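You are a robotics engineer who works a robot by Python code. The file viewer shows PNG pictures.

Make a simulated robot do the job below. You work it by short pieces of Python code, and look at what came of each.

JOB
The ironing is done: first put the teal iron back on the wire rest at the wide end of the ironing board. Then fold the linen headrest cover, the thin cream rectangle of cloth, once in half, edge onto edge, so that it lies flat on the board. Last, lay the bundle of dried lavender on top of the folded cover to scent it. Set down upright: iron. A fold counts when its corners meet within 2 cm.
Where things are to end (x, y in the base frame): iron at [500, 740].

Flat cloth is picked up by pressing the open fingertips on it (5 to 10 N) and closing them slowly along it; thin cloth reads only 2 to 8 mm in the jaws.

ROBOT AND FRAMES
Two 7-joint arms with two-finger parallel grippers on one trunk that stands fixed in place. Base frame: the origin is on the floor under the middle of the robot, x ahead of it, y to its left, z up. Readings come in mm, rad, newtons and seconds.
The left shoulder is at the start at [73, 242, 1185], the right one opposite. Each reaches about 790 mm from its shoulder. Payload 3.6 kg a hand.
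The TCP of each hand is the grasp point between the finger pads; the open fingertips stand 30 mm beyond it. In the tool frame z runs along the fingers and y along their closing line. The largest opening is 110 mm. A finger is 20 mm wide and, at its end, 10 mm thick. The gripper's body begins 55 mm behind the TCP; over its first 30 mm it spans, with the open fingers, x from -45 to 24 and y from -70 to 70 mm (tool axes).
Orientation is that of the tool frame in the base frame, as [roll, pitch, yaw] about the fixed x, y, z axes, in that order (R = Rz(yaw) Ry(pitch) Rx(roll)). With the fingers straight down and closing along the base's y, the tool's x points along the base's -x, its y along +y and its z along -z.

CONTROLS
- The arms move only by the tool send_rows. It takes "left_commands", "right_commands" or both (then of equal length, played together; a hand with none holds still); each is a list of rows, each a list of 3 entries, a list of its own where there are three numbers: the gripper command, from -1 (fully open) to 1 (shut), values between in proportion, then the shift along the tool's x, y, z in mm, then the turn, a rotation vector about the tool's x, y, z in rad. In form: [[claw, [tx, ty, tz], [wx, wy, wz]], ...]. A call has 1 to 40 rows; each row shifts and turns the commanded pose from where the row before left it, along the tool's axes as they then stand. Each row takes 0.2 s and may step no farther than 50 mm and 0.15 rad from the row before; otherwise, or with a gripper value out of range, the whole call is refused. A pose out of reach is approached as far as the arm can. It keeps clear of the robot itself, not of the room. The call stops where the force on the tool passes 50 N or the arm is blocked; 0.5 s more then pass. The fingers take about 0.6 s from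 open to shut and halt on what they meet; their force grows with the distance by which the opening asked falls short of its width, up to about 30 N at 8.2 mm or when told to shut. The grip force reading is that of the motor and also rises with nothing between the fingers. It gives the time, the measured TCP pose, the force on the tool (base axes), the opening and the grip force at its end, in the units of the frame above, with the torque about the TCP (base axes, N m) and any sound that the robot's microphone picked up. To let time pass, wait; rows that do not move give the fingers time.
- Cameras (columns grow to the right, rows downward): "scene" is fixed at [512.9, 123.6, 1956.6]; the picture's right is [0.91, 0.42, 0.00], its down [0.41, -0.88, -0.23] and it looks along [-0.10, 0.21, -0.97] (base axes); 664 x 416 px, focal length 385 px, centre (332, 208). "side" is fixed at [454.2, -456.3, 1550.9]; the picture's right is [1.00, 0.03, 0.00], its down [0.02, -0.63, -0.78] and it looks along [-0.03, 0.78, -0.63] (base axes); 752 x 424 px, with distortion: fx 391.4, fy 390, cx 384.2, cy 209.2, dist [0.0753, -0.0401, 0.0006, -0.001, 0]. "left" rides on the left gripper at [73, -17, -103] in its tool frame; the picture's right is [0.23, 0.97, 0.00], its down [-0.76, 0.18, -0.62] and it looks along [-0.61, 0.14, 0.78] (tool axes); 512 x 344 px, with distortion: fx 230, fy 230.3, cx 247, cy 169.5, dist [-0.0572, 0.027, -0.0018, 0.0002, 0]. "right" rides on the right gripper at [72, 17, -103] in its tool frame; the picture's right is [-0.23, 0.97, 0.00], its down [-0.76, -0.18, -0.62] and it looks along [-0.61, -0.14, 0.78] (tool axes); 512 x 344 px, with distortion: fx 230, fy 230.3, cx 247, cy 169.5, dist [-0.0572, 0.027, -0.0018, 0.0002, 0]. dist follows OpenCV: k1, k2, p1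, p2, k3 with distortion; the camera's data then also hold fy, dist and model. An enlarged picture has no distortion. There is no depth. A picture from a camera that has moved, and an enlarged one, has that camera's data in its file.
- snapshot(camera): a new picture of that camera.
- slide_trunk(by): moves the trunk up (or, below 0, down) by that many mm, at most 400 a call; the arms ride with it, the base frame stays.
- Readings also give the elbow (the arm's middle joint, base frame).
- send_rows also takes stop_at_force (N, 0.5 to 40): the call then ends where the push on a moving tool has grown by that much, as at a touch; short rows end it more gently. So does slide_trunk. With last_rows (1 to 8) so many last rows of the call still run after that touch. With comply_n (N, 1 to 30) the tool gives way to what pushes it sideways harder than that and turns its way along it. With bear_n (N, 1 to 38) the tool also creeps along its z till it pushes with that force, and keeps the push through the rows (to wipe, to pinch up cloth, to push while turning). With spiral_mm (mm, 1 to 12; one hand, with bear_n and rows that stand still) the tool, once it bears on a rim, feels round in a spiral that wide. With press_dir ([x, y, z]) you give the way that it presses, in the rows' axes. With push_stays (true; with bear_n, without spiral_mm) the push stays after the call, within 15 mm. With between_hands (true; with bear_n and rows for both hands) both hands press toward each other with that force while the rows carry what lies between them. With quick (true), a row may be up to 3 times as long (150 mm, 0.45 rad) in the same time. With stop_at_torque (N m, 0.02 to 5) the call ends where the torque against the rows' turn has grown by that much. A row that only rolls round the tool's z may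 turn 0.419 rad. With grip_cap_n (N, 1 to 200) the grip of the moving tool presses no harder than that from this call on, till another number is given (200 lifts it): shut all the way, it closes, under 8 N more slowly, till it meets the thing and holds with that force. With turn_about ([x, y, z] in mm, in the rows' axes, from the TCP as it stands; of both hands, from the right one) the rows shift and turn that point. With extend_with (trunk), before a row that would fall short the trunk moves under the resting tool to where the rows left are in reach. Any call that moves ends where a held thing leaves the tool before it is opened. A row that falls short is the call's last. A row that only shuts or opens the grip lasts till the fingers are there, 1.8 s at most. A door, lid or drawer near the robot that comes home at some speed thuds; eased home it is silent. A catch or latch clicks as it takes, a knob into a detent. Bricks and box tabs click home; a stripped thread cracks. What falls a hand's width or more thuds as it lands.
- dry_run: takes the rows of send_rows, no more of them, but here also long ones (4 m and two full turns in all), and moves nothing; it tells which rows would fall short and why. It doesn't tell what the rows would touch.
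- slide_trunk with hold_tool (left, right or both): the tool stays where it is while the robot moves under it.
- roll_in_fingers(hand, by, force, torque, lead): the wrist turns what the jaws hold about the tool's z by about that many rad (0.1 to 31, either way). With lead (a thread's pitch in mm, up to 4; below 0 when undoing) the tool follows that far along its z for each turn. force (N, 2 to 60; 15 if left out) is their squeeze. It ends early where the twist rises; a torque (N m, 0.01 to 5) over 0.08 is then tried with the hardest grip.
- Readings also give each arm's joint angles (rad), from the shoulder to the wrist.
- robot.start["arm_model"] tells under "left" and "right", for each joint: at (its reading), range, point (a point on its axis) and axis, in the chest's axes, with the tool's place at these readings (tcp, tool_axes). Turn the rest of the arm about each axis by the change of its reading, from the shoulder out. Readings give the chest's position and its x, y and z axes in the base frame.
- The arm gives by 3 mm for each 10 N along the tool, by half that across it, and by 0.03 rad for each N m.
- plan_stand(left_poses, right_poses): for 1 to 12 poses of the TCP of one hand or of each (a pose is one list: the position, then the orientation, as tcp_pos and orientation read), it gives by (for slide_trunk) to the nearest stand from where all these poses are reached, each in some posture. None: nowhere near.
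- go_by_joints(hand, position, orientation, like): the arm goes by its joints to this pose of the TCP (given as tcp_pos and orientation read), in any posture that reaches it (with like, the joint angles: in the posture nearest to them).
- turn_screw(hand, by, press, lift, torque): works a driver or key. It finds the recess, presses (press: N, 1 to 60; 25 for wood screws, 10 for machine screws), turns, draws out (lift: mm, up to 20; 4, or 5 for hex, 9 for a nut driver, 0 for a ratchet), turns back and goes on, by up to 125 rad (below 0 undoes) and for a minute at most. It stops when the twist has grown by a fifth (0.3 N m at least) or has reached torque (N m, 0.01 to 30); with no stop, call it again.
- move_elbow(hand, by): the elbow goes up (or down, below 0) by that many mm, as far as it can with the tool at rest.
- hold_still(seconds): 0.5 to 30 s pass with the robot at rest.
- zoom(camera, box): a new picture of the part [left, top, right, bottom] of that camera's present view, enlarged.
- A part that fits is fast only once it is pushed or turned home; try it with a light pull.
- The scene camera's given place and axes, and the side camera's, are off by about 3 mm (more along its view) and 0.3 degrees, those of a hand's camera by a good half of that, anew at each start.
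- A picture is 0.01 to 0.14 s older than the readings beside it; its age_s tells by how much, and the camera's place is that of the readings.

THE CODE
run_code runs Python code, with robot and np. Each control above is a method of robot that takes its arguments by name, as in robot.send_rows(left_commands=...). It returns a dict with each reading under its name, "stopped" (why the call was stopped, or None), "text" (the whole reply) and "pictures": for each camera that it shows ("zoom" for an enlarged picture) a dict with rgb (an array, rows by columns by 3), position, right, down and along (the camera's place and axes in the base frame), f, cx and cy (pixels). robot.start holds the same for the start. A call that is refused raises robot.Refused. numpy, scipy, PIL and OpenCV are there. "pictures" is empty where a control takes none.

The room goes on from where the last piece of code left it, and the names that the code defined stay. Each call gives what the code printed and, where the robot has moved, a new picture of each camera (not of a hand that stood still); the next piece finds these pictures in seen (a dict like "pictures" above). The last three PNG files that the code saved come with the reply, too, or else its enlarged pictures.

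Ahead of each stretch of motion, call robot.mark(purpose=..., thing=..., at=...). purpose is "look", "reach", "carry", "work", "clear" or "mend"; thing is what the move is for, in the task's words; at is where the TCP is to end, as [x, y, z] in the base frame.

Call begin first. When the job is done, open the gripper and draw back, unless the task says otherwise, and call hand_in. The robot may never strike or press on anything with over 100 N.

Request:
begin()

```text
The code runs in /workdir/runs/start0.
time_s: 0.0
left_tcp_pos: [335.5, 479.4, 1111.0]
left_orientation: [-3.141, 0.001, -3.141]
left_ft_force: [0.0, -0.4, 0.6]
left_ft_torque: [-0.03, 0.0, 0.04]
left_opening: 110.1
left_grip_force: 0.0
left_joint angles: [-0.375, 1.484, 0.977, 2.007, 2.843, -2.697, 1.548]
left_elbow: [85.7, 556.1, 1174.6]
right_tcp_pos: [408.8, 50.6, 1170.6]
right_orientation: [3.141, 0.0, -3.14]
right_ft_force: [0.0, -0.4, 0.3]
right_ft_torque: [-0.01, -0.04, 0.01]
right_opening: 110.1
right_grip_force: 0.0
right_joint angles: [2.213, 0.058, -1.583, 1.501, -1.731, 1.983, -2.342]
right_elbow: [351.7, -229.2, 1332.2]
trunk travel left (down, up): [-301.0, 462.0]
chest position: [54.8, -0.6, 1187.7]
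chest axes: [[0.9891, 0.0003, -0.1471], [-0.0004, 1.0, -0.0002], [0.1471, 0.0003, 0.9891]]
at 0 s; pictures: scene, right, left, side
```

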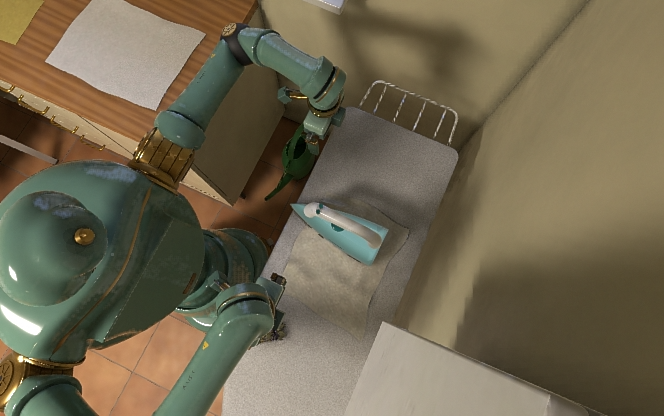

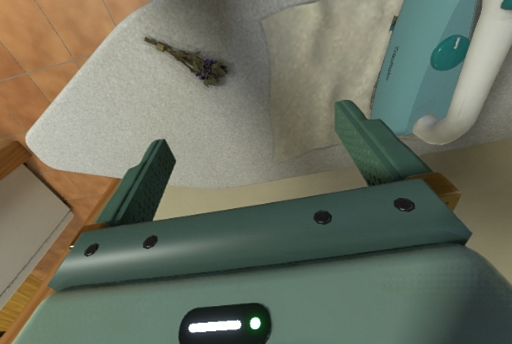

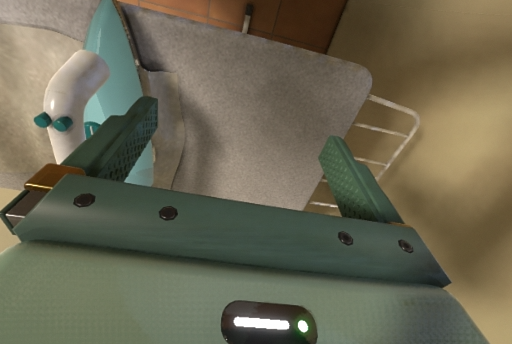

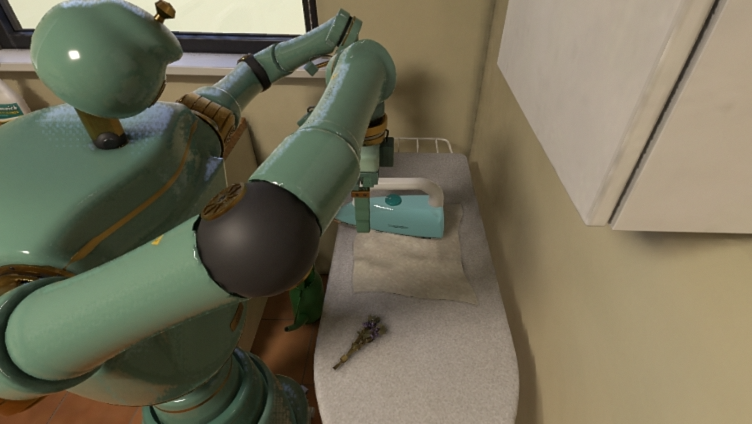

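```python
import numpy as np, cv2
from PIL import Image
print(robot.start.keys())
for k,p in robot.start['pictures'].items():
    print(k,{a:(b if a!='rgb' else b.shape) for a,b in p.items()})
print(robot.start['arm_model'])
Z={}
Z['s_iron']=robot.zoom(camera='scene',box=[270,170,430,290])['pictures']['zoom']
Z['s_rest']=robot.zoom(camera='scene',box=[330,65,480,175])['pictures']['zoom']
Z['d_iron']=robot.zoom(camera='side',box=[325,150,485,260])['pictures']['zoom']
for k,p in Z.items():
    print(k,{a:(b if a!='rgb' else b.shape) for a,b in p.items()})
```

```text
dict_keys(['stopped', 'text', 'time_s', 'left_tcp_pos', 'left_orientation', 'left_ft_force', 'left_ft_torque', 'left_opening', 'left_grip_force', 'left_joint angles', 'left_elbow', 'right_tcp_pos', 'right_orientation', 'right_ft_force', 'right_ft_torque', 'right_opening', 'right_grip_force', 'right_joint angles', 'right_elbow', 'trunk travel left (down, up)', 'chest position', 'chest axes', 'pictures', 'arm_model'])
scene {'position': array([ 512.9,  123.6, 1956.6]), 'right': array([0.9092, 0.4163, 0.    ]), 'down': array([ 0.405 , -0.8845, -0.2315]), 'along': array([-0.0964,  0.2105, -0.9728]), 'f': 384.8, 'cx': 332.0, 'cy': 208.0, 'age_s': 0.024, 'rgb': (416, 664, 3)}
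right {'position': array([ 335.4,   68.9, 1273.8]), 'right': array([0.2267, 0.974 , 0.001 ]), 'down': array([ 0.7622, -0.178 ,  0.6224]), 'along': array([ 0.6063, -0.1403, -0.7827]), 'f': 230.0, 'cx': 247.0, 'cy': 169.5, 'fy': 230.3, 'dist': array([-0.0572,  0.027 , -0.0018,  0.0002,  0.    ]), 'model': 'radial', 'age_s': 0.05, 'rgb': (344, 512, 3)}
left {'position': array([ 261.6,  462.8, 1212.4]), 'right': array([-0.2275,  0.9738,  0.001 ]), 'down': array([0.7611, 0.1772, 0.624 ]), 'along': array([ 0.6075,  0.1427, -0.7814]), 'f': 230.0, 'cx': 247.0, 'cy': 169.5, 'fy': 230.3, 'dist': array([-0.0572,  0.027 , -0.0018,  0.0002,  0.    ]), 'model': 'radial', 'age_s': 0.051, 'rgb': (344, 512, 3)}
side {'position': array([ 454.2, -456.3, 1550.9]), 'right': array([0.9994, 0.0338, 0.    ]), 'down': array([ 0.0213, -0.6299, -0.7764]), 'along': array([-0.0262,  0.776 , -0.6302]), 'f': 391.4, 'cx': 384.2, 'cy': 209.2, 'fy': 390.0, 'dist': array([ 0.0753, -0.0401,  0.0006, -0.001 ,  0.    ]), 'model': 'radial', 'age_s': 0.036, 'rgb': (424, 752, 3)}
{'left': {'at': [-0.3749, 1.48405, 0.97669, 2.00643, 2.84401, -2.69618, 1.54881], 'range': [[-1.15192, 2.96706], [-0.40143, 2.56563], [-2.56563, 2.56563], [0.03491, 2.51327], [-2.86234, 2.86234], [-2.86234, 2.86234], [-3.00197, 3.00197]], 'point': [[19.4, 173.4, 0.2], [19.4, 241.4, 0.3], [16.5, 334.7, -7.3], [33.5, 554.3, -8.4], [112.8, 548.8, 46.7], [261.5, 479.2, 153.4], [269.7, 479.2, 99.0]], 'axis': [[0.0, -1.0, -0.0002], [0.9307, 0.0001, -0.3657], [0.0317, -0.9963, 0.0803], [0.5672, -0.0482, -0.8221], [-0.7595, 0.3555, -0.5448], [-0.9303, -0.0193, 0.3662], [-0.1483, -0.001, 0.9889]], 'slides': [False, False, False, False, False, False, False], 'tcp': [289.7, 479.4, -34.5], 'tool_axes': [[-0.9889, 0.0003, -0.1483], [0.0001, 1.0, 0.001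], [0.1483, 0.001, -0.9889]]}, 'right': {'at': [2.21273, 0.05742, -1.58336, 1.50029, -1.73084, 1.98217, -2.34258], 'range': [[-1.15192, 2.96706], [-0.40143, 2.56563], [-2.56563, 2.56563], [0.03491, 2.51327], [-2.86234, 2.86234], [-2.86234, 2.86234], [-3.00197, 3.00197]], 'point': [[19.4, -174.0, 0.2], [19.4, -242.0, 0.1], [94.3, -247.4, 56.1], [270.4, -230.8, 187.5], [303.6, -143.2, 211.0], [325.1, 51.1, 224.0], [333.2, 51.1, 169.6]], 'axis': [[0.0, -1.0, -0.0002], [0.5991, 0.0002, -0.8007], [0.7993, -0.0575, 0.5981], [-0.5985, 0.0123, 0.801], [0.1097, 0.9917, 0.0667], [-0.5409, 0.6036, -0.5858], [0.1467, 0.0002, -0.9892]], 'slides': [False, False, False, False, False, False, False], 'tcp': [353.0, 51.1, 36.1], 'tool_axes': [[-0.9892, -0.0008, -0.1467], [-0.0008, 1.0, 0.0001], [0.1467, 0.0002, -0.9892]]}}
s_iron {'position': array([ 512.9,  123.6, 1956.6]), 'right': array([0.9092, 0.4163, 0.    ]), 'down': array([ 0.405 , -0.8845, -0.2315]), 'along': array([-0.0964,  0.2105, -0.9728]), 'f': 1334.0, 'cx': 269.6, 'cy': 131.7, 'age_s': 0.024, 'rgb': (416, 664, 3)}
s_rest {'position': array([ 512.9,  123.6, 1956.6]), 'right': array([0.9092, 0.4163, 0.    ]), 'down': array([ 0.405 , -0.8845, -0.2315]), 'along': array([-0.0964,  0.2105, -0.9728]), 'f': 1455.3, 'cx': 55.9, 'cy': 540.8, 'age_s': 0.024, 'rgb': (416, 664, 3)}
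d_iron {'position': array([ 454.2, -456.3, 1550.9]), 'right': array([0.9994, 0.0338, 0.    ]), 'down': array([ 0.0213, -0.6299, -0.7764]), 'along': array([-0.0262,  0.776 , -0.6302]), 'f': 1493.3, 'cx': 297.0, 'cy': 226.2, 'age_s': 0.036, 'rgb': (421, 752, 3)}
at 0 s; pictures: 002_zoom.png, 003_zoom.png, 004_zoom.png
```

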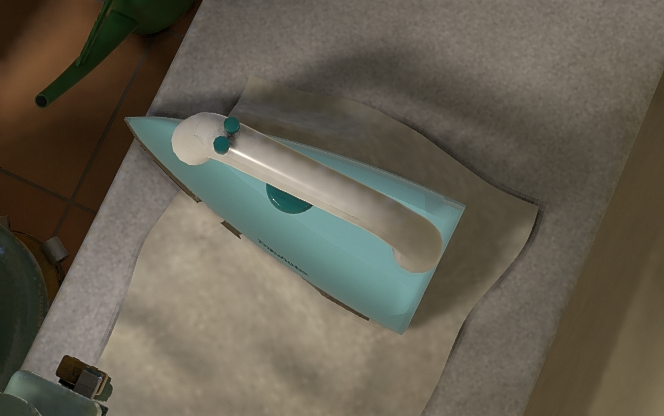

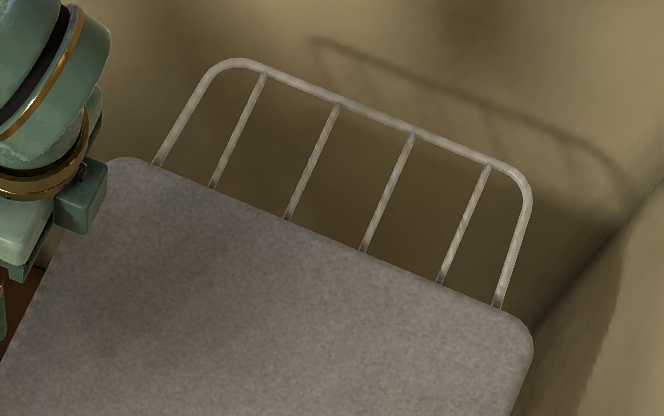

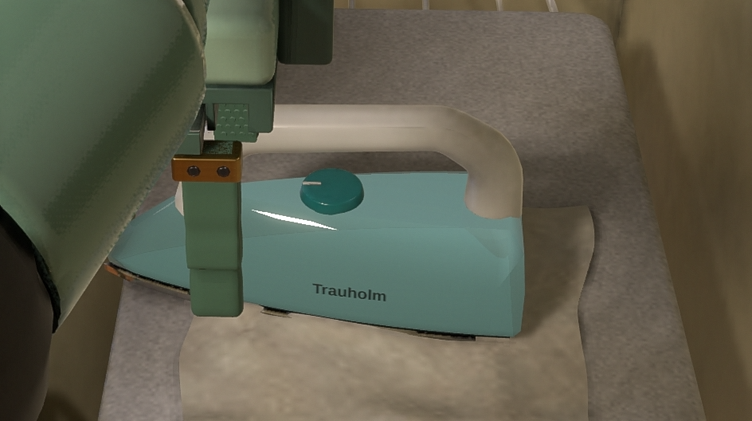

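```python
Z['s_cloth']=robot.zoom(camera='scene',box=[250,230,420,360])['pictures']['zoom']
Z['d_cloth']=robot.zoom(camera='side',box=[320,195,500,325])['pictures']['zoom']
Z['d_rest']=robot.zoom(camera='side',box=[370,115,490,185])['pictures']['zoom']
```

```text
at 0 s; pictures: 005_zoom.png, 006_zoom.png, 007_zoom.png
```

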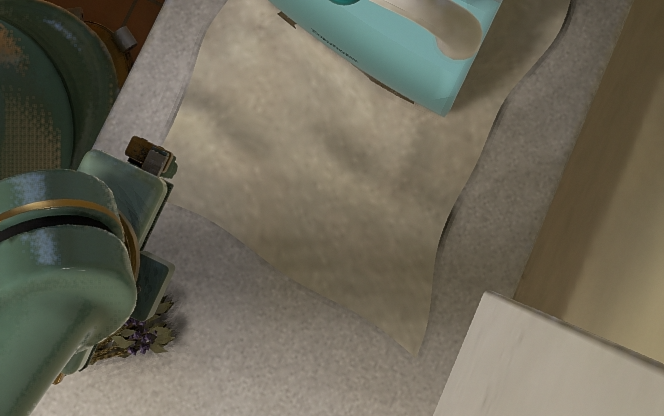

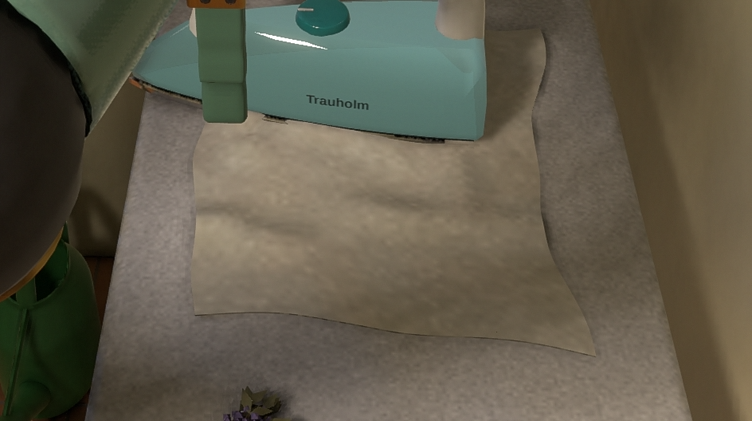

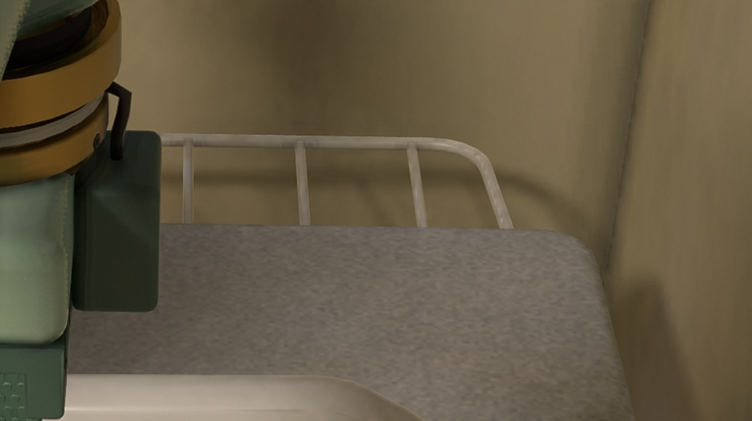

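```python
Z['l_iron']=robot.zoom(camera='left',box=[0,0,256,200])['pictures']['zoom']
Z['l_rest']=robot.zoom(camera='left',box=[270,50,470,230])['pictures']['zoom']
Z['r_iron']=robot.zoom(camera='right',box=[250,0,512,180])['pictures']['zoom']
for k,p in Z.items():
    print(k,{a:(b if a!='rgb' else b.shape) for a,b in p.items()})
```

```text
s_iron {'position': array([ 512.9,  123.6, 1956.6]), 'right': array([0.9092, 0.4163, 0.    ]), 'down': array([ 0.405 , -0.8845, -0.2315]), 'along': array([-0.0964,  0.2105, -0.9728]), 'f': 1334.0, 'cx': 269.6, 'cy': 131.7, 'age_s': 0.024, 'rgb': (416, 664, 3)}
s_rest {'position': array([ 512.9,  123.6, 1956.6]), 'right': array([0.9092, 0.4163, 0.    ]), 'down': array([ 0.405 , -0.8845, -0.2315]), 'along': array([-0.0964,  0.2105, -0.9728]), 'f': 1455.3, 'cx': 55.9, 'cy': 540.8, 'age_s': 0.024, 'rgb': (416, 664, 3)}
d_iron {'position': array([ 454.2, -456.3, 1550.9]), 'right': array([0.9994, 0.0338, 0.    ]), 'down': array([ 0.0213, -0.6299, -0.7764]), 'along': array([-0.0262,  0.776 , -0.6302]), 'f': 1493.3, 'cx': 297.0, 'cy': 226.2, 'age_s': 0.036, 'rgb': (421, 752, 3)}
s_cloth {'position': array([ 512.9,  123.6, 1956.6]), 'right': array([0.9092, 0.4163, 0.    ]), 'down': array([ 0.405 , -0.8845, -0.2315]), 'along': array([-0.0964,  0.2105, -0.9728]), 'f': 1231.4, 'cx': 322.4, 'cy': -70.4, 'age_s': 0.024, 'rgb': (416, 664, 3)}
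d_cloth {'position': array([ 454.2, -456.3, 1550.9]), 'right': array([0.9994, 0.0338, 0.    ]), 'down': array([ 0.0213, -0.6299, -0.7764]), 'along': array([-0.0262,  0.776 , -0.6302]), 'f': 1269.6, 'cx': 293.1, 'cy': 46.2, 'age_s': 0.036, 'rgb': (421, 752, 3)}
d_rest {'position': array([ 454.2, -456.3, 1550.9]), 'right': array([0.9994, 0.0338, 0.    ]), 'down': array([ 0.0213, -0.6299, -0.7764]), 'along': array([-0.0262,  0.776 , -0.6302]), 'f': 2350.8, 'cx': 102.2, 'cy': 565.7, 'age_s': 0.036, 'rgb': (421, 752, 3)}
l_iron {'position': array([ 261.6,  462.8, 1212.4]), 'right': array([-0.2275,  0.9738,  0.001 ]), 'down': array([0.7611, 0.1772, 0.624 ]), 'along': array([ 0.6075,  0.1427, -0.7814]), 'f': 386.8, 'cx': 462.1, 'cy': 291.7, 'age_s': 0.051, 'rgb': (346, 512, 3)}
l_rest {'position': array([ 261.6,  462.8, 1212.4]), 'right': array([-0.2275,  0.9738,  0.001 ]), 'down': array([0.7611, 0.1772, 0.624 ]), 'along': array([ 0.6075,  0.1427, -0.7814]), 'f': 430.1, 'cx': 19.3, 'cy': 228.1, 'age_s': 0.051, 'rgb': (346, 512, 3)}
r_iron {'position': array([ 335.4,   68.9, 1273.8]), 'right': array([0.2267, 0.974 , 0.001 ]), 'down': array([ 0.7622, -0.178 ,  0.6224]), 'along': array([ 0.6063, -0.1403, -0.7827]), 'f': 429.9, 'cx': -1.3, 'cy': 324.3, 'age_s': 0.05, 'rgb': (346, 512, 3)}
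at 0 s; pictures: 008_zoom.png, 009_zoom.png, 010_zoom.png
```

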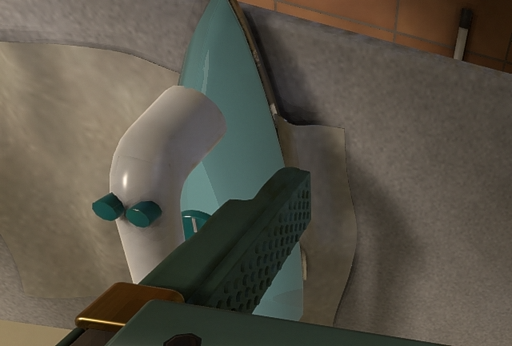

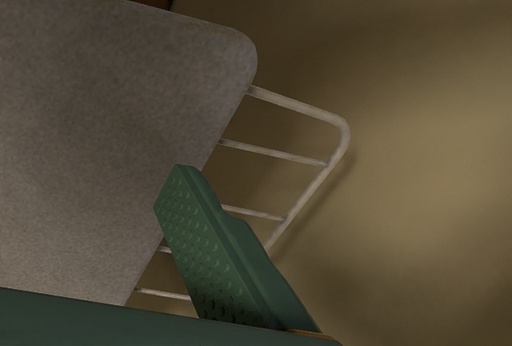

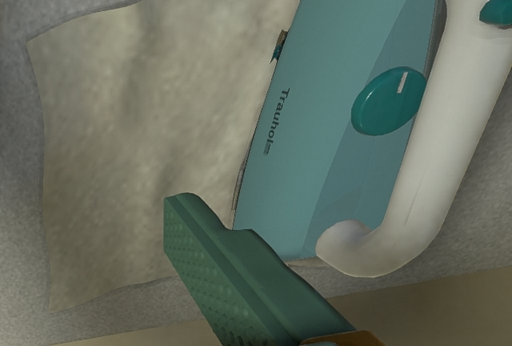

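```python
from scipy.spatial.transform import Rotation as Rot
np.set_printoptions(precision=1,suppress=True,linewidth=160)
def ray(p,uv):
    u,v=uv
    if 'dist' in p and p.get('dist') is not None:
        K=np.array([[p['f'],0,p['cx']],[0,p.get('fy',p['f']),p['cy']],[0,0,1]])
        x,y=cv2.undistortPoints(np.array([[[u,v]]],float),K,np.array(p['dist'],float))[0,0]
    else:
        x=(u-p['cx'])/p['f'];y=(v-p['cy'])/p['f']
    d=np.array(p['along'])+x*np.array(p['right'])+y*np.array(p['down'])
    return np.array(p['position'],float),d/np.linalg.norm(d)
def tri(*obs):
    A=np.zeros((3,3));b=np.zeros(3);rs=[ray(p,uv) for p,uv in obs]
    for o,d in rs:
        M=np.eye(3)-np.outer(d,d);A+=M;b+=M@o
    X=np.linalg.solve(A,b)
    return X,np.array([np.linalg.norm(np.cross(X-o,d)) for o,d in rs])
def onz(p,uv,z):
    o,d=ray(p,uv);return o+d*(z-o[2])/d[2]
def proj(p,X):
    q=np.array(X,float)-p['position'];x=q@p['right'];y=q@p['down'];z=q@p['along']
    if 'dist' in p and p.get('dist') is not None:
        K=np.array([[p['f'],0,p['cx']],[0,p.get('fy',p['f']),p['cy']],[0,0,1]])
        return cv2.projectPoints(np.array([[x,y,z]]),np.zeros(3),np.zeros(3),K,np.array(p['dist'],float))[0][0,0]
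    return np.array([p['cx']+p['f']*x/z,p['cy']+p['f']*y/z])
print('cloth near right',tri((Z['s_cloth'],(419,354)),(Z['d_cloth'],(596,356)),(Z['r_iron'],(49,311))))
print('cloth near left',tri((Z['d_cloth'],(194,314)),(Z['r_iron'],(27,41))))
print('cloth far right',tri((Z['s_iron'],(539,206)),(Z['d_iron'],(590,206))))
print('cloth far left',tri((Z['s_iron'],(250,76)),(Z['l_iron'],(344,127))))
print('button1',tri((Z['s_iron'],(221,145)),(Z['l_iron'],(104,207))))
print('button2',tri((Z['s_iron'],(232,125)),(Z['l_iron'],(144,214))))
print('nose',tri((Z['s_iron'],(125,118)),(Z['d_iron'],(106,263))))
print('heel near bottom',tri((Z['s_iron'],(402,334)),(Z['d_iron'],(520,336))))
print('dial',tri((Z['r_iron'],(389,99)),(Z['d_iron'],(332,187))))
print('rest wires top')
print(tri((Z['s_rest'],(489,163)),(Z['d_rest'],(411,144))))
print(tri((Z['s_rest'],(413,132)),(Z['d_rest'],(299,142))))
print(tri((Z['s_rest'],(338,101)),(Z['d_rest'],(187,141)),(Z['l_rest'],(286,220))))
print(tri((Z['s_rest'],(266,71)),(Z['l_rest'],(329,165))))
print('rest wires bottom')
print(tri((Z['s_rest'],(157,165)),(Z['l_rest'],(248,89))))
print(tri((Z['s_rest'],(212,188)),(Z['l_rest'],(219,142))))
print(tri((Z['s_rest'],(496,308)),(Z['d_rest'],(507,229))))
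print(tri((Z['s_rest'],(441,284)),(Z['d_rest'],(421,228))))
```

```text
cloth near right (array([631.3,  59.2, 882.2]), array([2. , 1.1, 1.4]))
cloth near left (array([372.3,  81.8, 884.8]), array([1.9, 1.9]))
cloth far right (array([633.6, 389.1, 888.8]), array([1.8, 1.8]))
cloth far left (array([371.8, 391.5, 886.2]), array([0.4, 0.4]))
button1 (array([ 393.3,  301.5, 1026.6]), array([0.1, 0.1]))
button2 (array([ 394.2,  318.8, 1024.4]), array([0.4, 0.4]))
nose (array([295.6, 315.6, 888.3]), array([1.9, 1.9]))
heel near bottom (array([572.4, 247.7, 892.5]), array([1.2, 1.2]))
dial (array([450.3, 301.2, 967.7]), array([1., 1.]))
rest wires top
(array([596.3, 801.3, 859.9]), array([0.4, 0.4]))
(array([529.2, 801.4, 860. ]), array([0.6, 0.6]))
(array([462.5, 797.7, 860.7]), array([3.4, 0.6, 3.9]))
(array([397. , 802.8, 854.2]), array([3.4, 3.4]))
rest wires bottom
(array([347.9, 683.3, 858.3]), array([2.8, 2.8]))
(array([397.4, 682.7, 860.5]), array([2.2, 2.2]))
(array([641.8, 674.8, 877.6]), array([2.3, 2.3]))
(array([594.8, 676.4, 876.3]), array([2.4, 2.4]))
at 0 s; pictures: none, as the robot has not moved
```

```python
S=robot.start['pictures']
print('board far edge (z=875)',[onz(Z['s_rest'],uv,875) for uv in [(157,165),(212,188),(288,219),(363,251),(441,284),(496,308)]])
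print('side view edge',[onz(Z['d_rest'],uv,880) for uv in [(190,224),(305,226),(421,228),(507,229)]])
print('frame z=860',[onz(Z['s_rest'],uv,860) for uv in [(157,165),(210,77),(240,63),(300,81),(450,144),(505,170),(526,197),(496,308)]])
print('frame side view z=860',[onz(Z['d_rest'],uv,860) for uv in [(200,141),(350,143),(430,144),(470,151),(487,172),(507,229)]])
print('frame left view z=860',[onz(Z['l_rest'],uv,860) for uv in [(248,89),(300,107),(335,119),(346,135),(338,158),(270,243),(219,142),(329,165),(223,207),(286,220),(134,290),(190,298)]])
print('handle',[onz(Z['s_iron'],uv,1010) for uv in [(260,131),(248,167),(390,197),(375,231),(440,240),(175,135)]])
print('handle side', [onz(Z['d_iron'],uv,1010) for uv in [(300,104),(300,152),(420,106),(420,149)]])
print('heel far',onz(Z['s_iron'],(465,205),950),onz(Z['s_iron'],(465,205),930),onz(Z['l_iron'],(303,315),892))
print('sides', [onz(Z['s_iron'],uv,890) for uv in [(125,118),(160,168),(200,202),(240,233),(320,292),(370,321),(402,334)]])
print('sides far', [onz(Z['l_iron'],uv,890) for uv in [(234,0),(255,45),(272,100),(284,160),(302,250),(303,315)]])
print('board near side',[onz(Z['d_cloth'],uv,878) for uv in [(145,90),(120,230),(85,420),(590,5),(640,210),(692,420)]])
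print('cab top corner',[onz(S['scene'],(383,321),z) for z in (1300,1500,1600,1700)])
print('cab bottom far corner',[onz(S['side'],(497,65),z) for z in (1250,1300,1350,1400)])
print('cab bottom near corner',[onz(S['side'],(590,225),z) for z in (1250,1300,1350,1400)])
Z['s_cab']=robot.zoom(camera='scene',box=[330,280,664,416])['pictures']['zoom']
Z['d_cab']=robot.zoom(camera='side',box=[440,0,752,280])['pictures']['zoom']
Z['d_lav']=robot.zoom(camera='side',box=[315,300,415,380])['pictures']['zoom']
```

```text
board far edge (z=875) [array([349.6, 677.8, 875. ]), array([398.4, 677.7, 875. ]), array([464.8, 678.1, 875. ]), array([530.2, 677.4, 875. ]), array([597.3, 676.9, 875. ]), array([644.4, 676. , 875. ])]
side view edge [array([464.6, 670.4, 880. ]), array([527.9, 670.4, 880. ]), array([591.7, 670.4, 880. ]), array([638.9, 671. , 880. ])]
frame z=860 [array([347.4, 685.5, 860. ]), array([355.3, 778. , 860. ]), array([373.1, 800.5, 860. ]), array([425.3, 805.9, 860. ]), array([560.4, 804. , 860. ]), array([610.1, 800.8, 860. ]), array([634.3, 785.2, 860. ]), array([646.2, 683.6, 860. ])]
frame side view z=860 [array([470.5, 800.5, 860. ]), array([560.3, 801.1, 860. ]), array([608.1, 801.5, 860. ]), array([631.3, 793.7, 860. ]), array([639.1, 769. , 860. ]), array([644.4, 704.6, 860. ])]
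frame left view z=860 [array([347.8, 679.1, 860. ]), array([351.8, 731.2, 860. ]), array([354.5, 767.8, 860. ]), array([365.5, 787.6, 860. ]), array([387.4, 796.4, 860. ]), array([494.3, 795.4, 860. ]), array([397.6, 680.4, 860. ]), array([395.7, 793.3, 860. ]), array([462.4, 721.3, 860. ]), array([462.6, 793.3, 860. ]), array([596.2, 680.9, 860. ]), array([593.9, 752.1, 860. ])]
handle [array([ 412.5,  326. , 1010. ]), array([ 415.8,  298. , 1010. ]), array([ 518.2,  320.6, 1010. ]), array([ 518.2,  293.4, 1010. ]), array([ 563.1,  306.8, 1010. ]), array([ 357.4,  297.5, 1010. ])]
handle side [array([ 429.4,  333.7, 1010. ]), array([ 431.1,  281.8, 1010. ]), array([ 506.,  334., 1010.]), array([ 504.6,  287.4, 1010. ])]
heel far [573.2 351.2 950. ] [574.4 355.8 930. ] [583.2 356.4 892. ]
sides [array([294.1, 315.3, 890. ]), array([338.5, 289.4, 890. ]), array([380.3, 277.5, 890. ]), array([420.5, 268. , 890. ]), array([498.6, 251.5, 890. ]), array([544.2, 247. , 890. ]), array([571.4, 248.1, 890. ])]
sides far [array([304.8, 317.3, 890. ]), array([328.2, 328.4, 890. ]), array([362.7, 337.6, 890. ]), array([408.5, 344.1, 890. ]), array([496.9, 356.7, 890. ]), array([585.2, 355.7, 890. ])]
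board near side [array([308.7, 312.2, 878. ]), array([309.8, 160.1, 878. ]), array([310.2,   2.1, 878. ]), array([684.2, 438.3, 878. ]), array([684.2, 192.3, 878. ]), array([684.6,  14.7, 878. ])]
cab top corner [array([ 603.1,  127.3, 1300. ]), array([ 575.7,  126.2, 1500. ]), array([ 561.9,  125.6, 1600. ]), array([ 548.2,  125.1, 1700. ])]
cab bottom far corner [array([ 671.5,  424.8, 1250. ]), array([ 635.4,  278.4, 1300. ]), array([ 599.3,  132. , 1350. ]), array([ 563.2,  -14.4, 1400. ])]
cab bottom near corner [array([ 678.1, -106.5, 1250. ]), array([ 640.9, -164.6, 1300. ]), array([ 603.7, -222.7, 1350. ]), array([ 566.5, -280.9, 1400. ])]
at 0 s; pictures: 011_zoom.png, 012_zoom.png, 013_zoom.png
```

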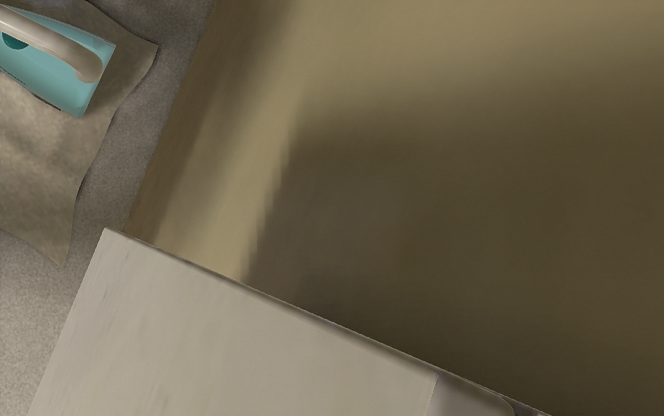

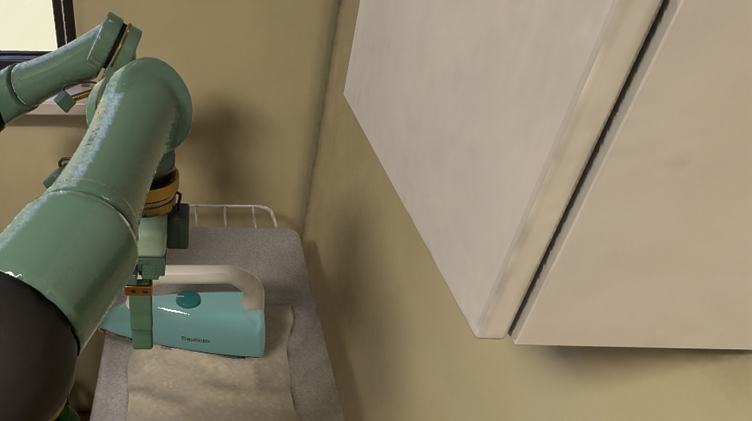

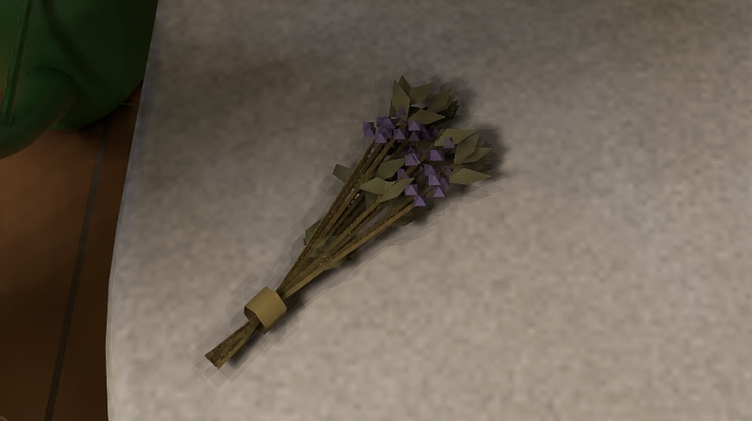

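```python
R0=np.diag([-1.,1,-1])
def Rx(d):return Rot.from_euler('x',d,degrees=True).as_matrix()
def Ry(d):return Rot.from_euler('y',d,degrees=True).as_matrix()
def Rz(d):return Rot.from_euler('z',d,degrees=True).as_matrix()
def rpy(R):return Rot.from_matrix(R).as_euler('xyz')
def Rof(o):return Rot.from_euler('xyz',o).as_matrix()
def pose(p,R):return [float(x) for x in p]+[float(x) for x in rpy(R)]
for tx,ty in [(0,0),(0,15),(0,25),(0,35),(15,15),(20,25)]:
    R=Rx(tx)@Ry(-ty)@R0
    r=robot.plan_stand(left_poses=[pose([462,309,1010],Rz(-3)@R),pose([526,740,989],R),pose([526,740,1040],R)])
    print(tx,ty,R[:,2].round(2),r['text'])
```

```text
0 0 [ 0.  0. -1.] by: None
0 15 [ 0.3  0.  -1. ] by: None
0 25 [ 0.4  0.  -0.9] by: None
0 35 [ 0.6  0.  -0.8] by: None
15 15 [ 0.3  0.2 -0.9] by: None
20 25 [ 0.4  0.3 -0.8] by: -100.0
at 0 s; pictures: scene, side
```

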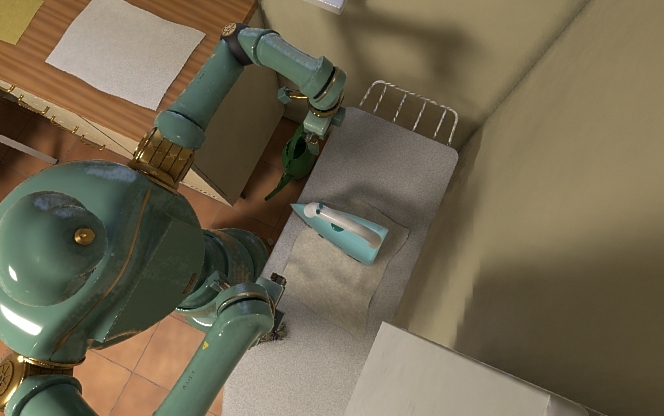

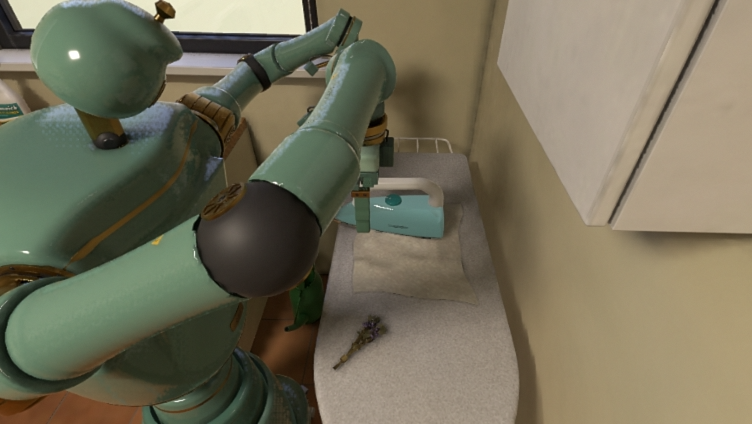

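```python
from scipy.optimize import least_squares
AM=robot.start['arm_model']
def fk(h,q,chest=None,pts=False):
    m=AM[h];Rm=np.eye(3);t=np.zeros(3);P=[]
    for i in range(7):
        a=np.array(m['axis'][i]);a=a/np.linalg.norm(a);p=np.array(m['point'][i])
        P.append(Rm@p+t)
        Ri=Rot.from_rotvec(a*(q[i]-m['at'][i])).as_matrix()
        t=t+Rm@(p-Ri@p);Rm=Rm@Ri
    pos=Rm@np.array(m['tcp'])+t;Rt=Rm@np.array(m['tool_axes']).T
    cp,cR=chest
    if pts: return cp+cR@pos,cR@Rt,[cp+cR@x for x in P]
    return cp+cR@pos,cR@Rt
def chest_of(r):return np.array(r['chest position']),np.array(r['chest axes']).T
C0=chest_of(robot.start)
for h in ('left','right'):
    p,R,P=fk(h,robot.start[h+'_joint angles'],C0,True);print(p,R.round(2),np.array(P))
for tx,ty in [(20,0),(25,0),(30,0),(35,0),(25,10),(25,15),(20,20),(15,25),(10,35),(15,30),(15,35),(0,45),(25,25),(30,20),(30,30)]:
    R=Rx(tx)@Ry(-ty)@R0
    r=robot.plan_stand(left_poses=[pose([462,309,1010],Rz(-3)@R),pose([526,740,989],R),pose([526,740,1030],R)])
    print(tx,ty,r['text'])
```

```text
[ 336.1  479.1 1110.9] [[-1.  0.  0.]
 [ 0.  1.  0.]
 [-0.  0. -1.]] [[  73.9  172.8 1185. ]
 [  73.9  240.8 1185.1]
 [  69.9  334.1 1178. ]
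 [  86.5  553.7 1174.3]
 [ 173.   548.2 1217.2]
 [ 335.7  478.6 1300.9]
 [ 335.9  478.7 1245.9]]
[ 409.1   50.4 1171.6] [[-1. -0. -0.]
 [-0.  1. -0.]
 [ 0. -0. -1.]] [[  74.1 -174.6 1185.1]
 [  74.1 -242.6 1185. ]
 [ 156.4 -248.  1229.4]
 [ 349.9 -231.4 1333.5]
 [ 386.1 -143.8 1351.9]
 [ 409.2   50.5 1361.6]
 [ 409.2   50.5 1306.6]]
20 0 by: None
25 0 by: None
30 0 by: None
35 0 by: None
25 10 by: None
25 15 by: -100.0
20 20 by: -100.0
15 25 by: None
10 35 by: -100.0
15 30 by: -100.0
15 35 by: -100.0
0 45 by: None
25 25 by: -100.0
30 20 by: -100.0
30 30 by: -100.0
at 0 s; pictures: scene, side
```

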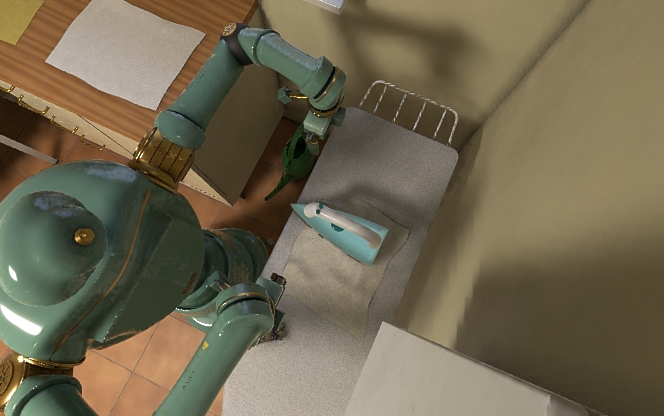

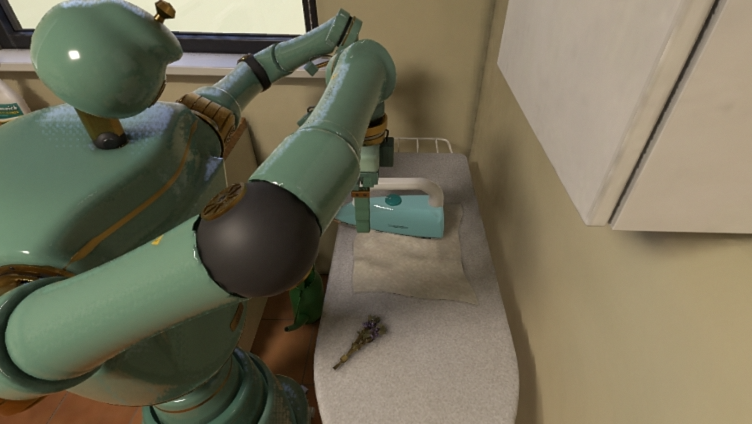

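```python
def tipP(p,R): return np.array(p,float)-30*R[:,2]
def q(name,**k):
    r=robot.plan_stand(**k);print(name,r['text'].replace('\n',' '))
for t in (0,10,15,20,25,30,35):
    R=Ry(-t)@R0
    q(f'R far corner tilt {t}',right_poses=[pose(tipP([620,85,884],R),R)])
    q(f'L far corner tilt {t}',left_poses=[pose(tipP([620,365,884],R),R)])
for t in (0,20,30,40,45,50):
    R=Rx(t)@Rz(90)@R0
    q(f'R at D tilt {t}',right_poses=[pose(tipP([395,380,884],R),R)])
for t in (30,45,60,70):
    R=Ry(-t)@R0
    q(f'near end tilt {t}',right_poses=[pose(tipP([385,105,900],R),R)],left_poses=[pose(tipP([385,365,900],R),R)])
```

```text
R far corner tilt 0 by: None
L far corner tilt 0 by: -300.0
R far corner tilt 10 by: -200.0
L far corner tilt 10 by: -200.0
R far corner tilt 15 by: -200.0
L far corner tilt 15 by: -100.0
R far corner tilt 20 by: -200.0
L far corner tilt 20 by: -100.0
R far corner tilt 25 by: -200.0
L far corner tilt 25 by: 0.0
R far corner tilt 30 by: -200.0
L far corner tilt 30 by: 0.0
R far corner tilt 35 by: -200.0
L far corner tilt 35 by: 0.0
R at D tilt 0 by: None
R at D tilt 20 by: None
R at D tilt 30 by: None
R at D tilt 40 by: None
R at D tilt 45 by: None
R at D tilt 50 by: None
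near end tilt 30 by: 0.0
near end tilt 45 by: 100.0
near end tilt 60 by: 100.0
near end tilt 70 by: 100.0
at 0 s; pictures: scene, side
```

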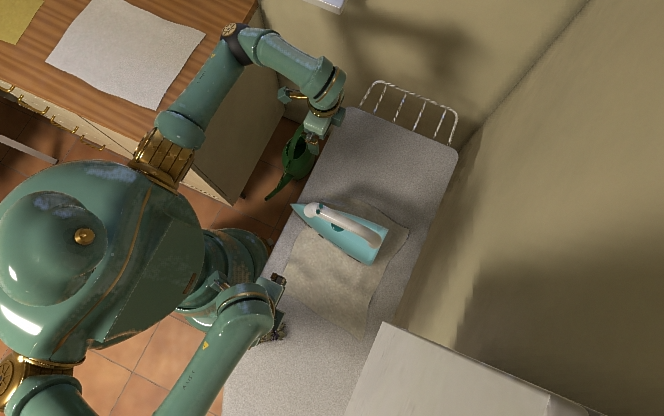

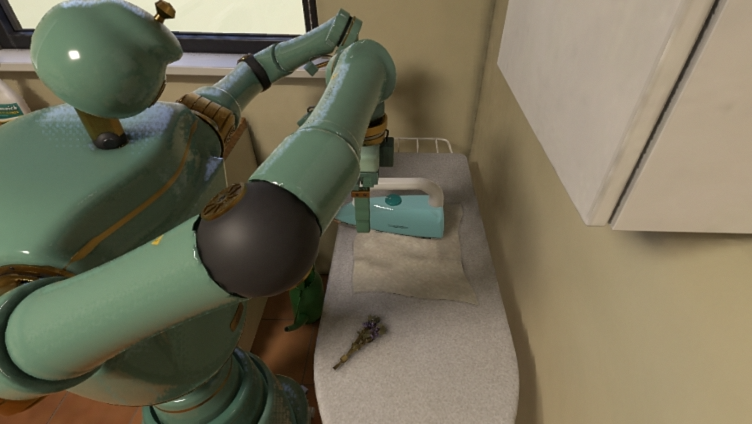

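```python
Rf=Ry(-15)@R0
rp=[pose(tipP([620,85,884],Rf),Rf)]
for tx,ty in [(0,15),(0,25),(0,35),(10,15),(10,25),(15,15),(15,20),(20,20),(20,25)]:
    R=Rx(tx)@Ry(-ty)@R0
    q(f'iron {tx} {ty}',left_poses=[pose([462,309,1018],Rz(-3)@R),pose([526,740,997],R),pose([526,740,1035],R)],right_poses=rp*3)
for t in (0,15,30,40,50,60):
    R=Ry(-t)@R0
    q(f'near end tilt {t}',right_poses=[pose(tipP([385,105,900],R),R)]+rp,left_poses=[pose(tipP([385,365,900],R),R),pose(tipP([620,365,884],Rf),Rf)])
```

```text
iron 0 15 by: None
iron 0 25 by: None
iron 0 35 by: None
iron 10 15 by: None
iron 10 25 by: None
iron 15 15 by: None
iron 15 20 by: None
iron 20 20 by: None
iron 20 25 by: -200.0
near end tilt 0 by: -200.0
near end tilt 15 by: -200.0
near end tilt 30 by: None
near end tilt 40 by: None
near end tilt 50 by: None
near end tilt 60 by: None
at 0 s; pictures: scene, side
```

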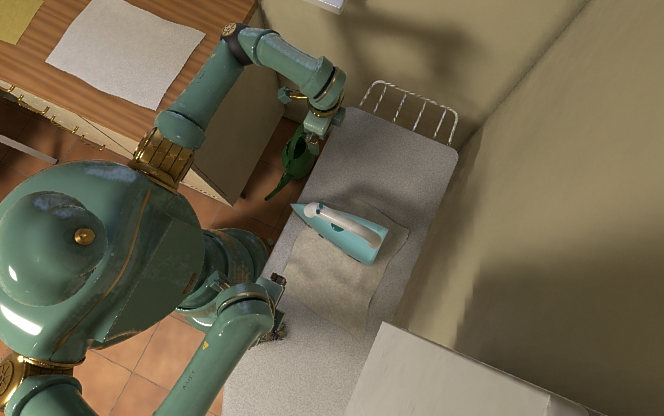

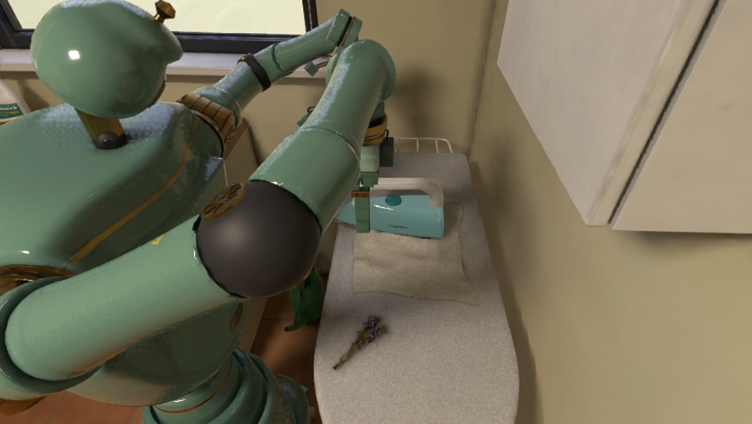

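```python
from scipy.spatial.transform import Slerp
from scipy.interpolate import CubicSpline, PchipInterpolator
cmd={h:(np.array(robot.start[h+'_tcp_pos'],float),Rof(robot.start[h+'_orientation'])) for h in ('left','right')}
opn={'left':110.,'right':110.}
last=robot.start
def claw(w): return float(np.clip(1-2*w/110.,-1,1))
def mkrows(h,traj):
    p0,Ra=cmd[h];rows=[]
    for p,R,w in traj:
        rows.append([claw(w),[float(x) for x in Ra.T@(np.array(p)-p0)],[float(x) for x in Rot.from_matrix(Ra.T@R).as_rotvec()]])
        p0,Ra=np.array(p,float),R
    return rows
def path(h,wps,n,ease=True,start=None):
    # wps: list of (p,R,w); smooth curve through them from the commanded pose, n rows
    st=start or (cmd[h][0],cmd[h][1],opn[h])
    W=[st]+list(wps)
    P=np.array([w[0] for w in W],float);Rs=Rot.from_matrix([w[1] for w in W]);O=np.array([w[2] for w in W],float)
    d=np.maximum(np.linalg.norm(np.diff(P,axis=0),axis=1),150*(Rs[:-1].inv()*Rs[1:]).magnitude())+1e-3
    s=np.r_[0,np.cumsum(d)]/d.sum();s[-1]=1
    t=np.arange(1,n+1)/n
    if ease: t=0.35*t+0.65*(0.5-0.5*np.cos(np.pi*t))
    t=np.clip(t,0,1)
    f=PchipInterpolator(s,P);sl=Slerp(s,Rs)
    return [(f(x),sl(x).as_matrix(),float(np.interp(x,s,O))) for x in t]
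def show(r):
    np.set_printoptions(precision=2)
    print('stopped:',r.get('stopped'),'t',r.get('time_s'))
    for h in ('left','right'):
        if h+'_tcp_pos' in r:
            print(h,r[h+'_tcp_pos'],r[h+'_orientation'],'F',r[h+'_ft_force'],'T',r[h+'_ft_torque'],'open',r[h+'_opening'],'grip',r[h+'_grip_force'],'elbow',r[h+'_elbow'],'q',r[h+'_joint angles'])
    print('chest',r.get('chest position'),r.get('chest axes'),r.get('trunk travel left (down, up)'))
    np.set_printoptions(precision=1)
def sync(r,hs=('left','right')):
    for h in hs: cmd[h]=(np.array(r[h+'_tcp_pos'],float),Rof(r[h+'_orientation']))
def dry(left=None,right=None):
    k={}
    if left:k['left_commands']=mkrows('left',left)
    if right:k['right_commands']=mkrows('right',right)
    r=robot.dry_run(**k);print(r['text']);return r
def go(left=None,right=None,verbose=False,**kw):
    global last
    k={}
    if left:k['left_commands']=mkrows('left',left)
    if right:k['right_commands']=mkrows('right',right)
    r=robot.send_rows(**k,**kw);last=r
    for h,t in (('left',left),('right',right)):
        if t:
            opn[h]=t[-1][2]
            if r['stopped'] or 'bear_n' in kw or 'comply_n' in kw: sync(r,(h,))
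            else: cmd[h]=(np.array(t[-1][0],float),t[-1][1])
    if verbose: print(r['text'])
    else: show(r)
    return r
Rpl=Rx(22)@Ry(-28)@R0
Rgr=Rz(-3)@Rpl
Hc=np.array([462,309.,1010])
Pgr=Hc-7*Rgr[:,2]
Ppre=Pgr-40*Rgr[:,2]+[0,0,100]
print(Pgr,Ppre)
T1=path('left',[(Ppre,Rgr,72)],9)
dry(left=T1)
```

```text
[ 458.6  306.9 1015.7] [ 439.2  294.6 1148.5]
every row is in reach
at 0 s; pictures: scene, side
```

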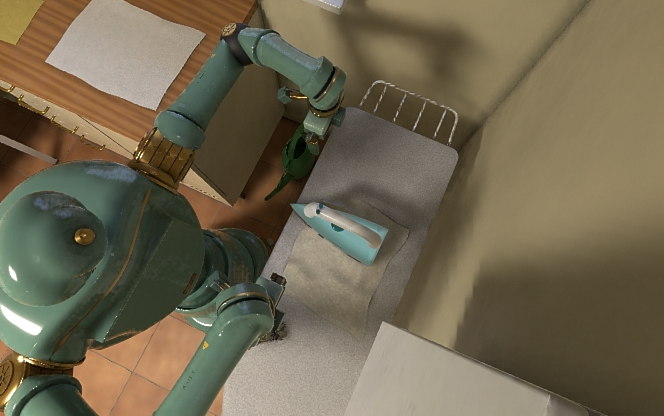

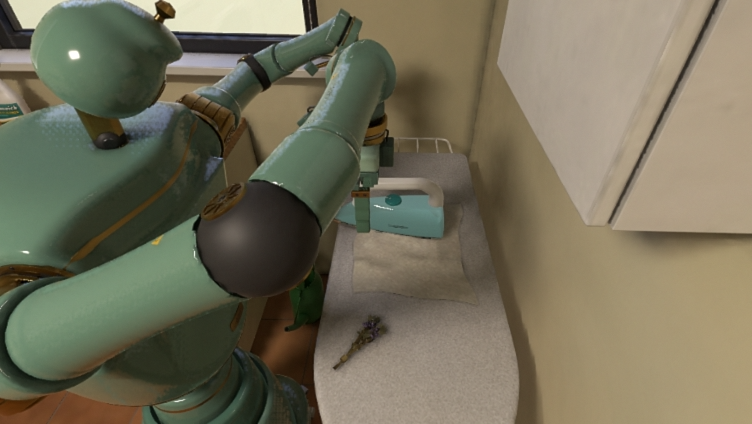

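```python
robot.mark(purpose='reach',thing='teal iron',at=[float(x) for x in Pgr])
r=go(left=T1)
L1=r['pictures']
print(r['pictures'].keys())
```

```text
stopped: None t 2.7
left [439.6, 294.2, 1147.3] [2.71, 0.45, 2.89] F [0.7, -0.7, 0.4] T [-0.02, 0.01, 0.01] open 72.1 grip 0.0 elbow [204.7, 487.0, 1331.8] q [-0.506, 2.166, 0.988, 2.306, 2.051, -1.861, 1.642]
right [408.8, 50.4, 1171.0] [3.141, -0.002, -3.14] F [-0.4, 0.6, -0.2] T [0.01, 0.0, -0.03] open 110.1 grip 0.0 elbow [351.7, -229.2, 1332.2] q [2.215, 0.056, -1.583, 1.499, -1.73, 1.984, -2.344]
chest [55.0, -0.8, 1187.3] [[0.9891, -0.0001, -0.1474], [0.0, 1.0, -0.0001], [0.1474, 0.0001, 0.9891]] [-301.0, 462.0]
dict_keys([])
at 3 s; pictures: scene, left, side
```

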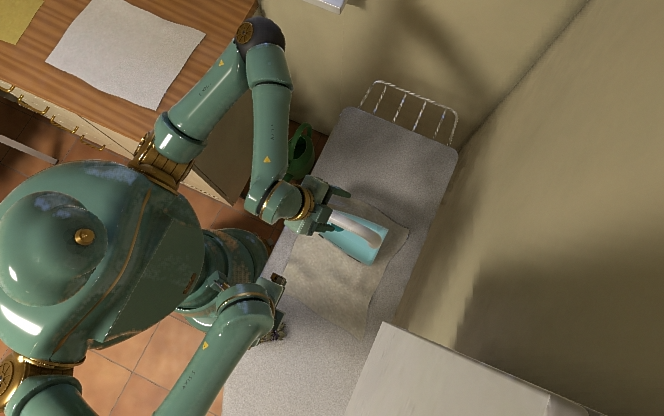

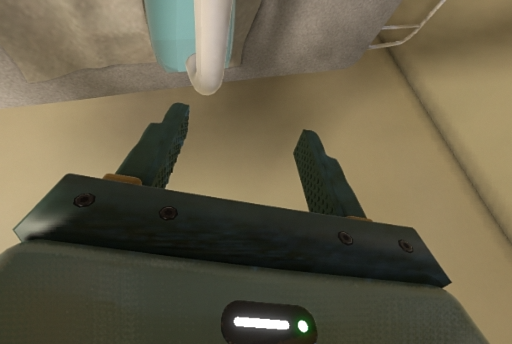

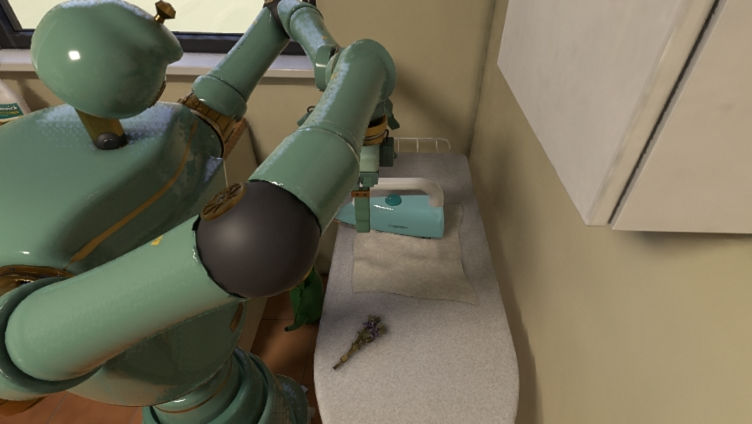

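```python
p=seen['left']
print([onz(p,uv,1010) for uv in [(195,5),(233,5),(196,55),(225,55)]])
print([onz(p,uv,892) for uv in [(160,70),(229,68)]])
print([onz(p,uv,860) for uv in [(369,47),(405,42),(443,2)]])
r=robot.slide_trunk(by=-100);show(r);sync(r);last=r
```

```text
[array([ 442.2,  291. , 1010. ]), array([ 443.1,  321.6, 1010. ]), array([ 489.5,  289.5, 1010. ]), array([ 492.5,  318.3, 1010. ])]
[array([620.6, 246.9, 892. ]), array([631.4, 362.8, 892. ])]
[array([638.8, 689. , 860. ]), array([632.1, 785.1, 860. ]), array([546. , 791.2, 860. ])]
stopped: None t 4.5
left [438.7, 294.6, 1048.1] [2.712, 0.452, 2.892] F [-0.6, -0.3, -0.7] T [-0.01, 0.0, -0.02] open 72.1 grip 0.0 elbow [159.0, 405.9, 1344.7] q [0.173, 2.557, 0.346, 2.428, 2.0, -1.159, 1.4]
right [407.5, 52.1, 1072.0] [3.141, 0.002, -3.14] F [-0.2, 0.9, -0.6] T [0.0, 0.01, -0.04] open 110.1 grip 0.0 elbow [372.3, -235.7, 1254.1] q [2.395, 0.075, -1.606, 1.63, -1.606, 1.881, -2.206]
chest [89.2, 0.5, 1087.7] [[0.9683, 0.0, -0.2497], [-0.0001, 1.0, -0.0001], [0.2497, 0.0001, 0.9683]] [-201.0, 562.0]
at 4 s; pictures: scene, right, left, side
```

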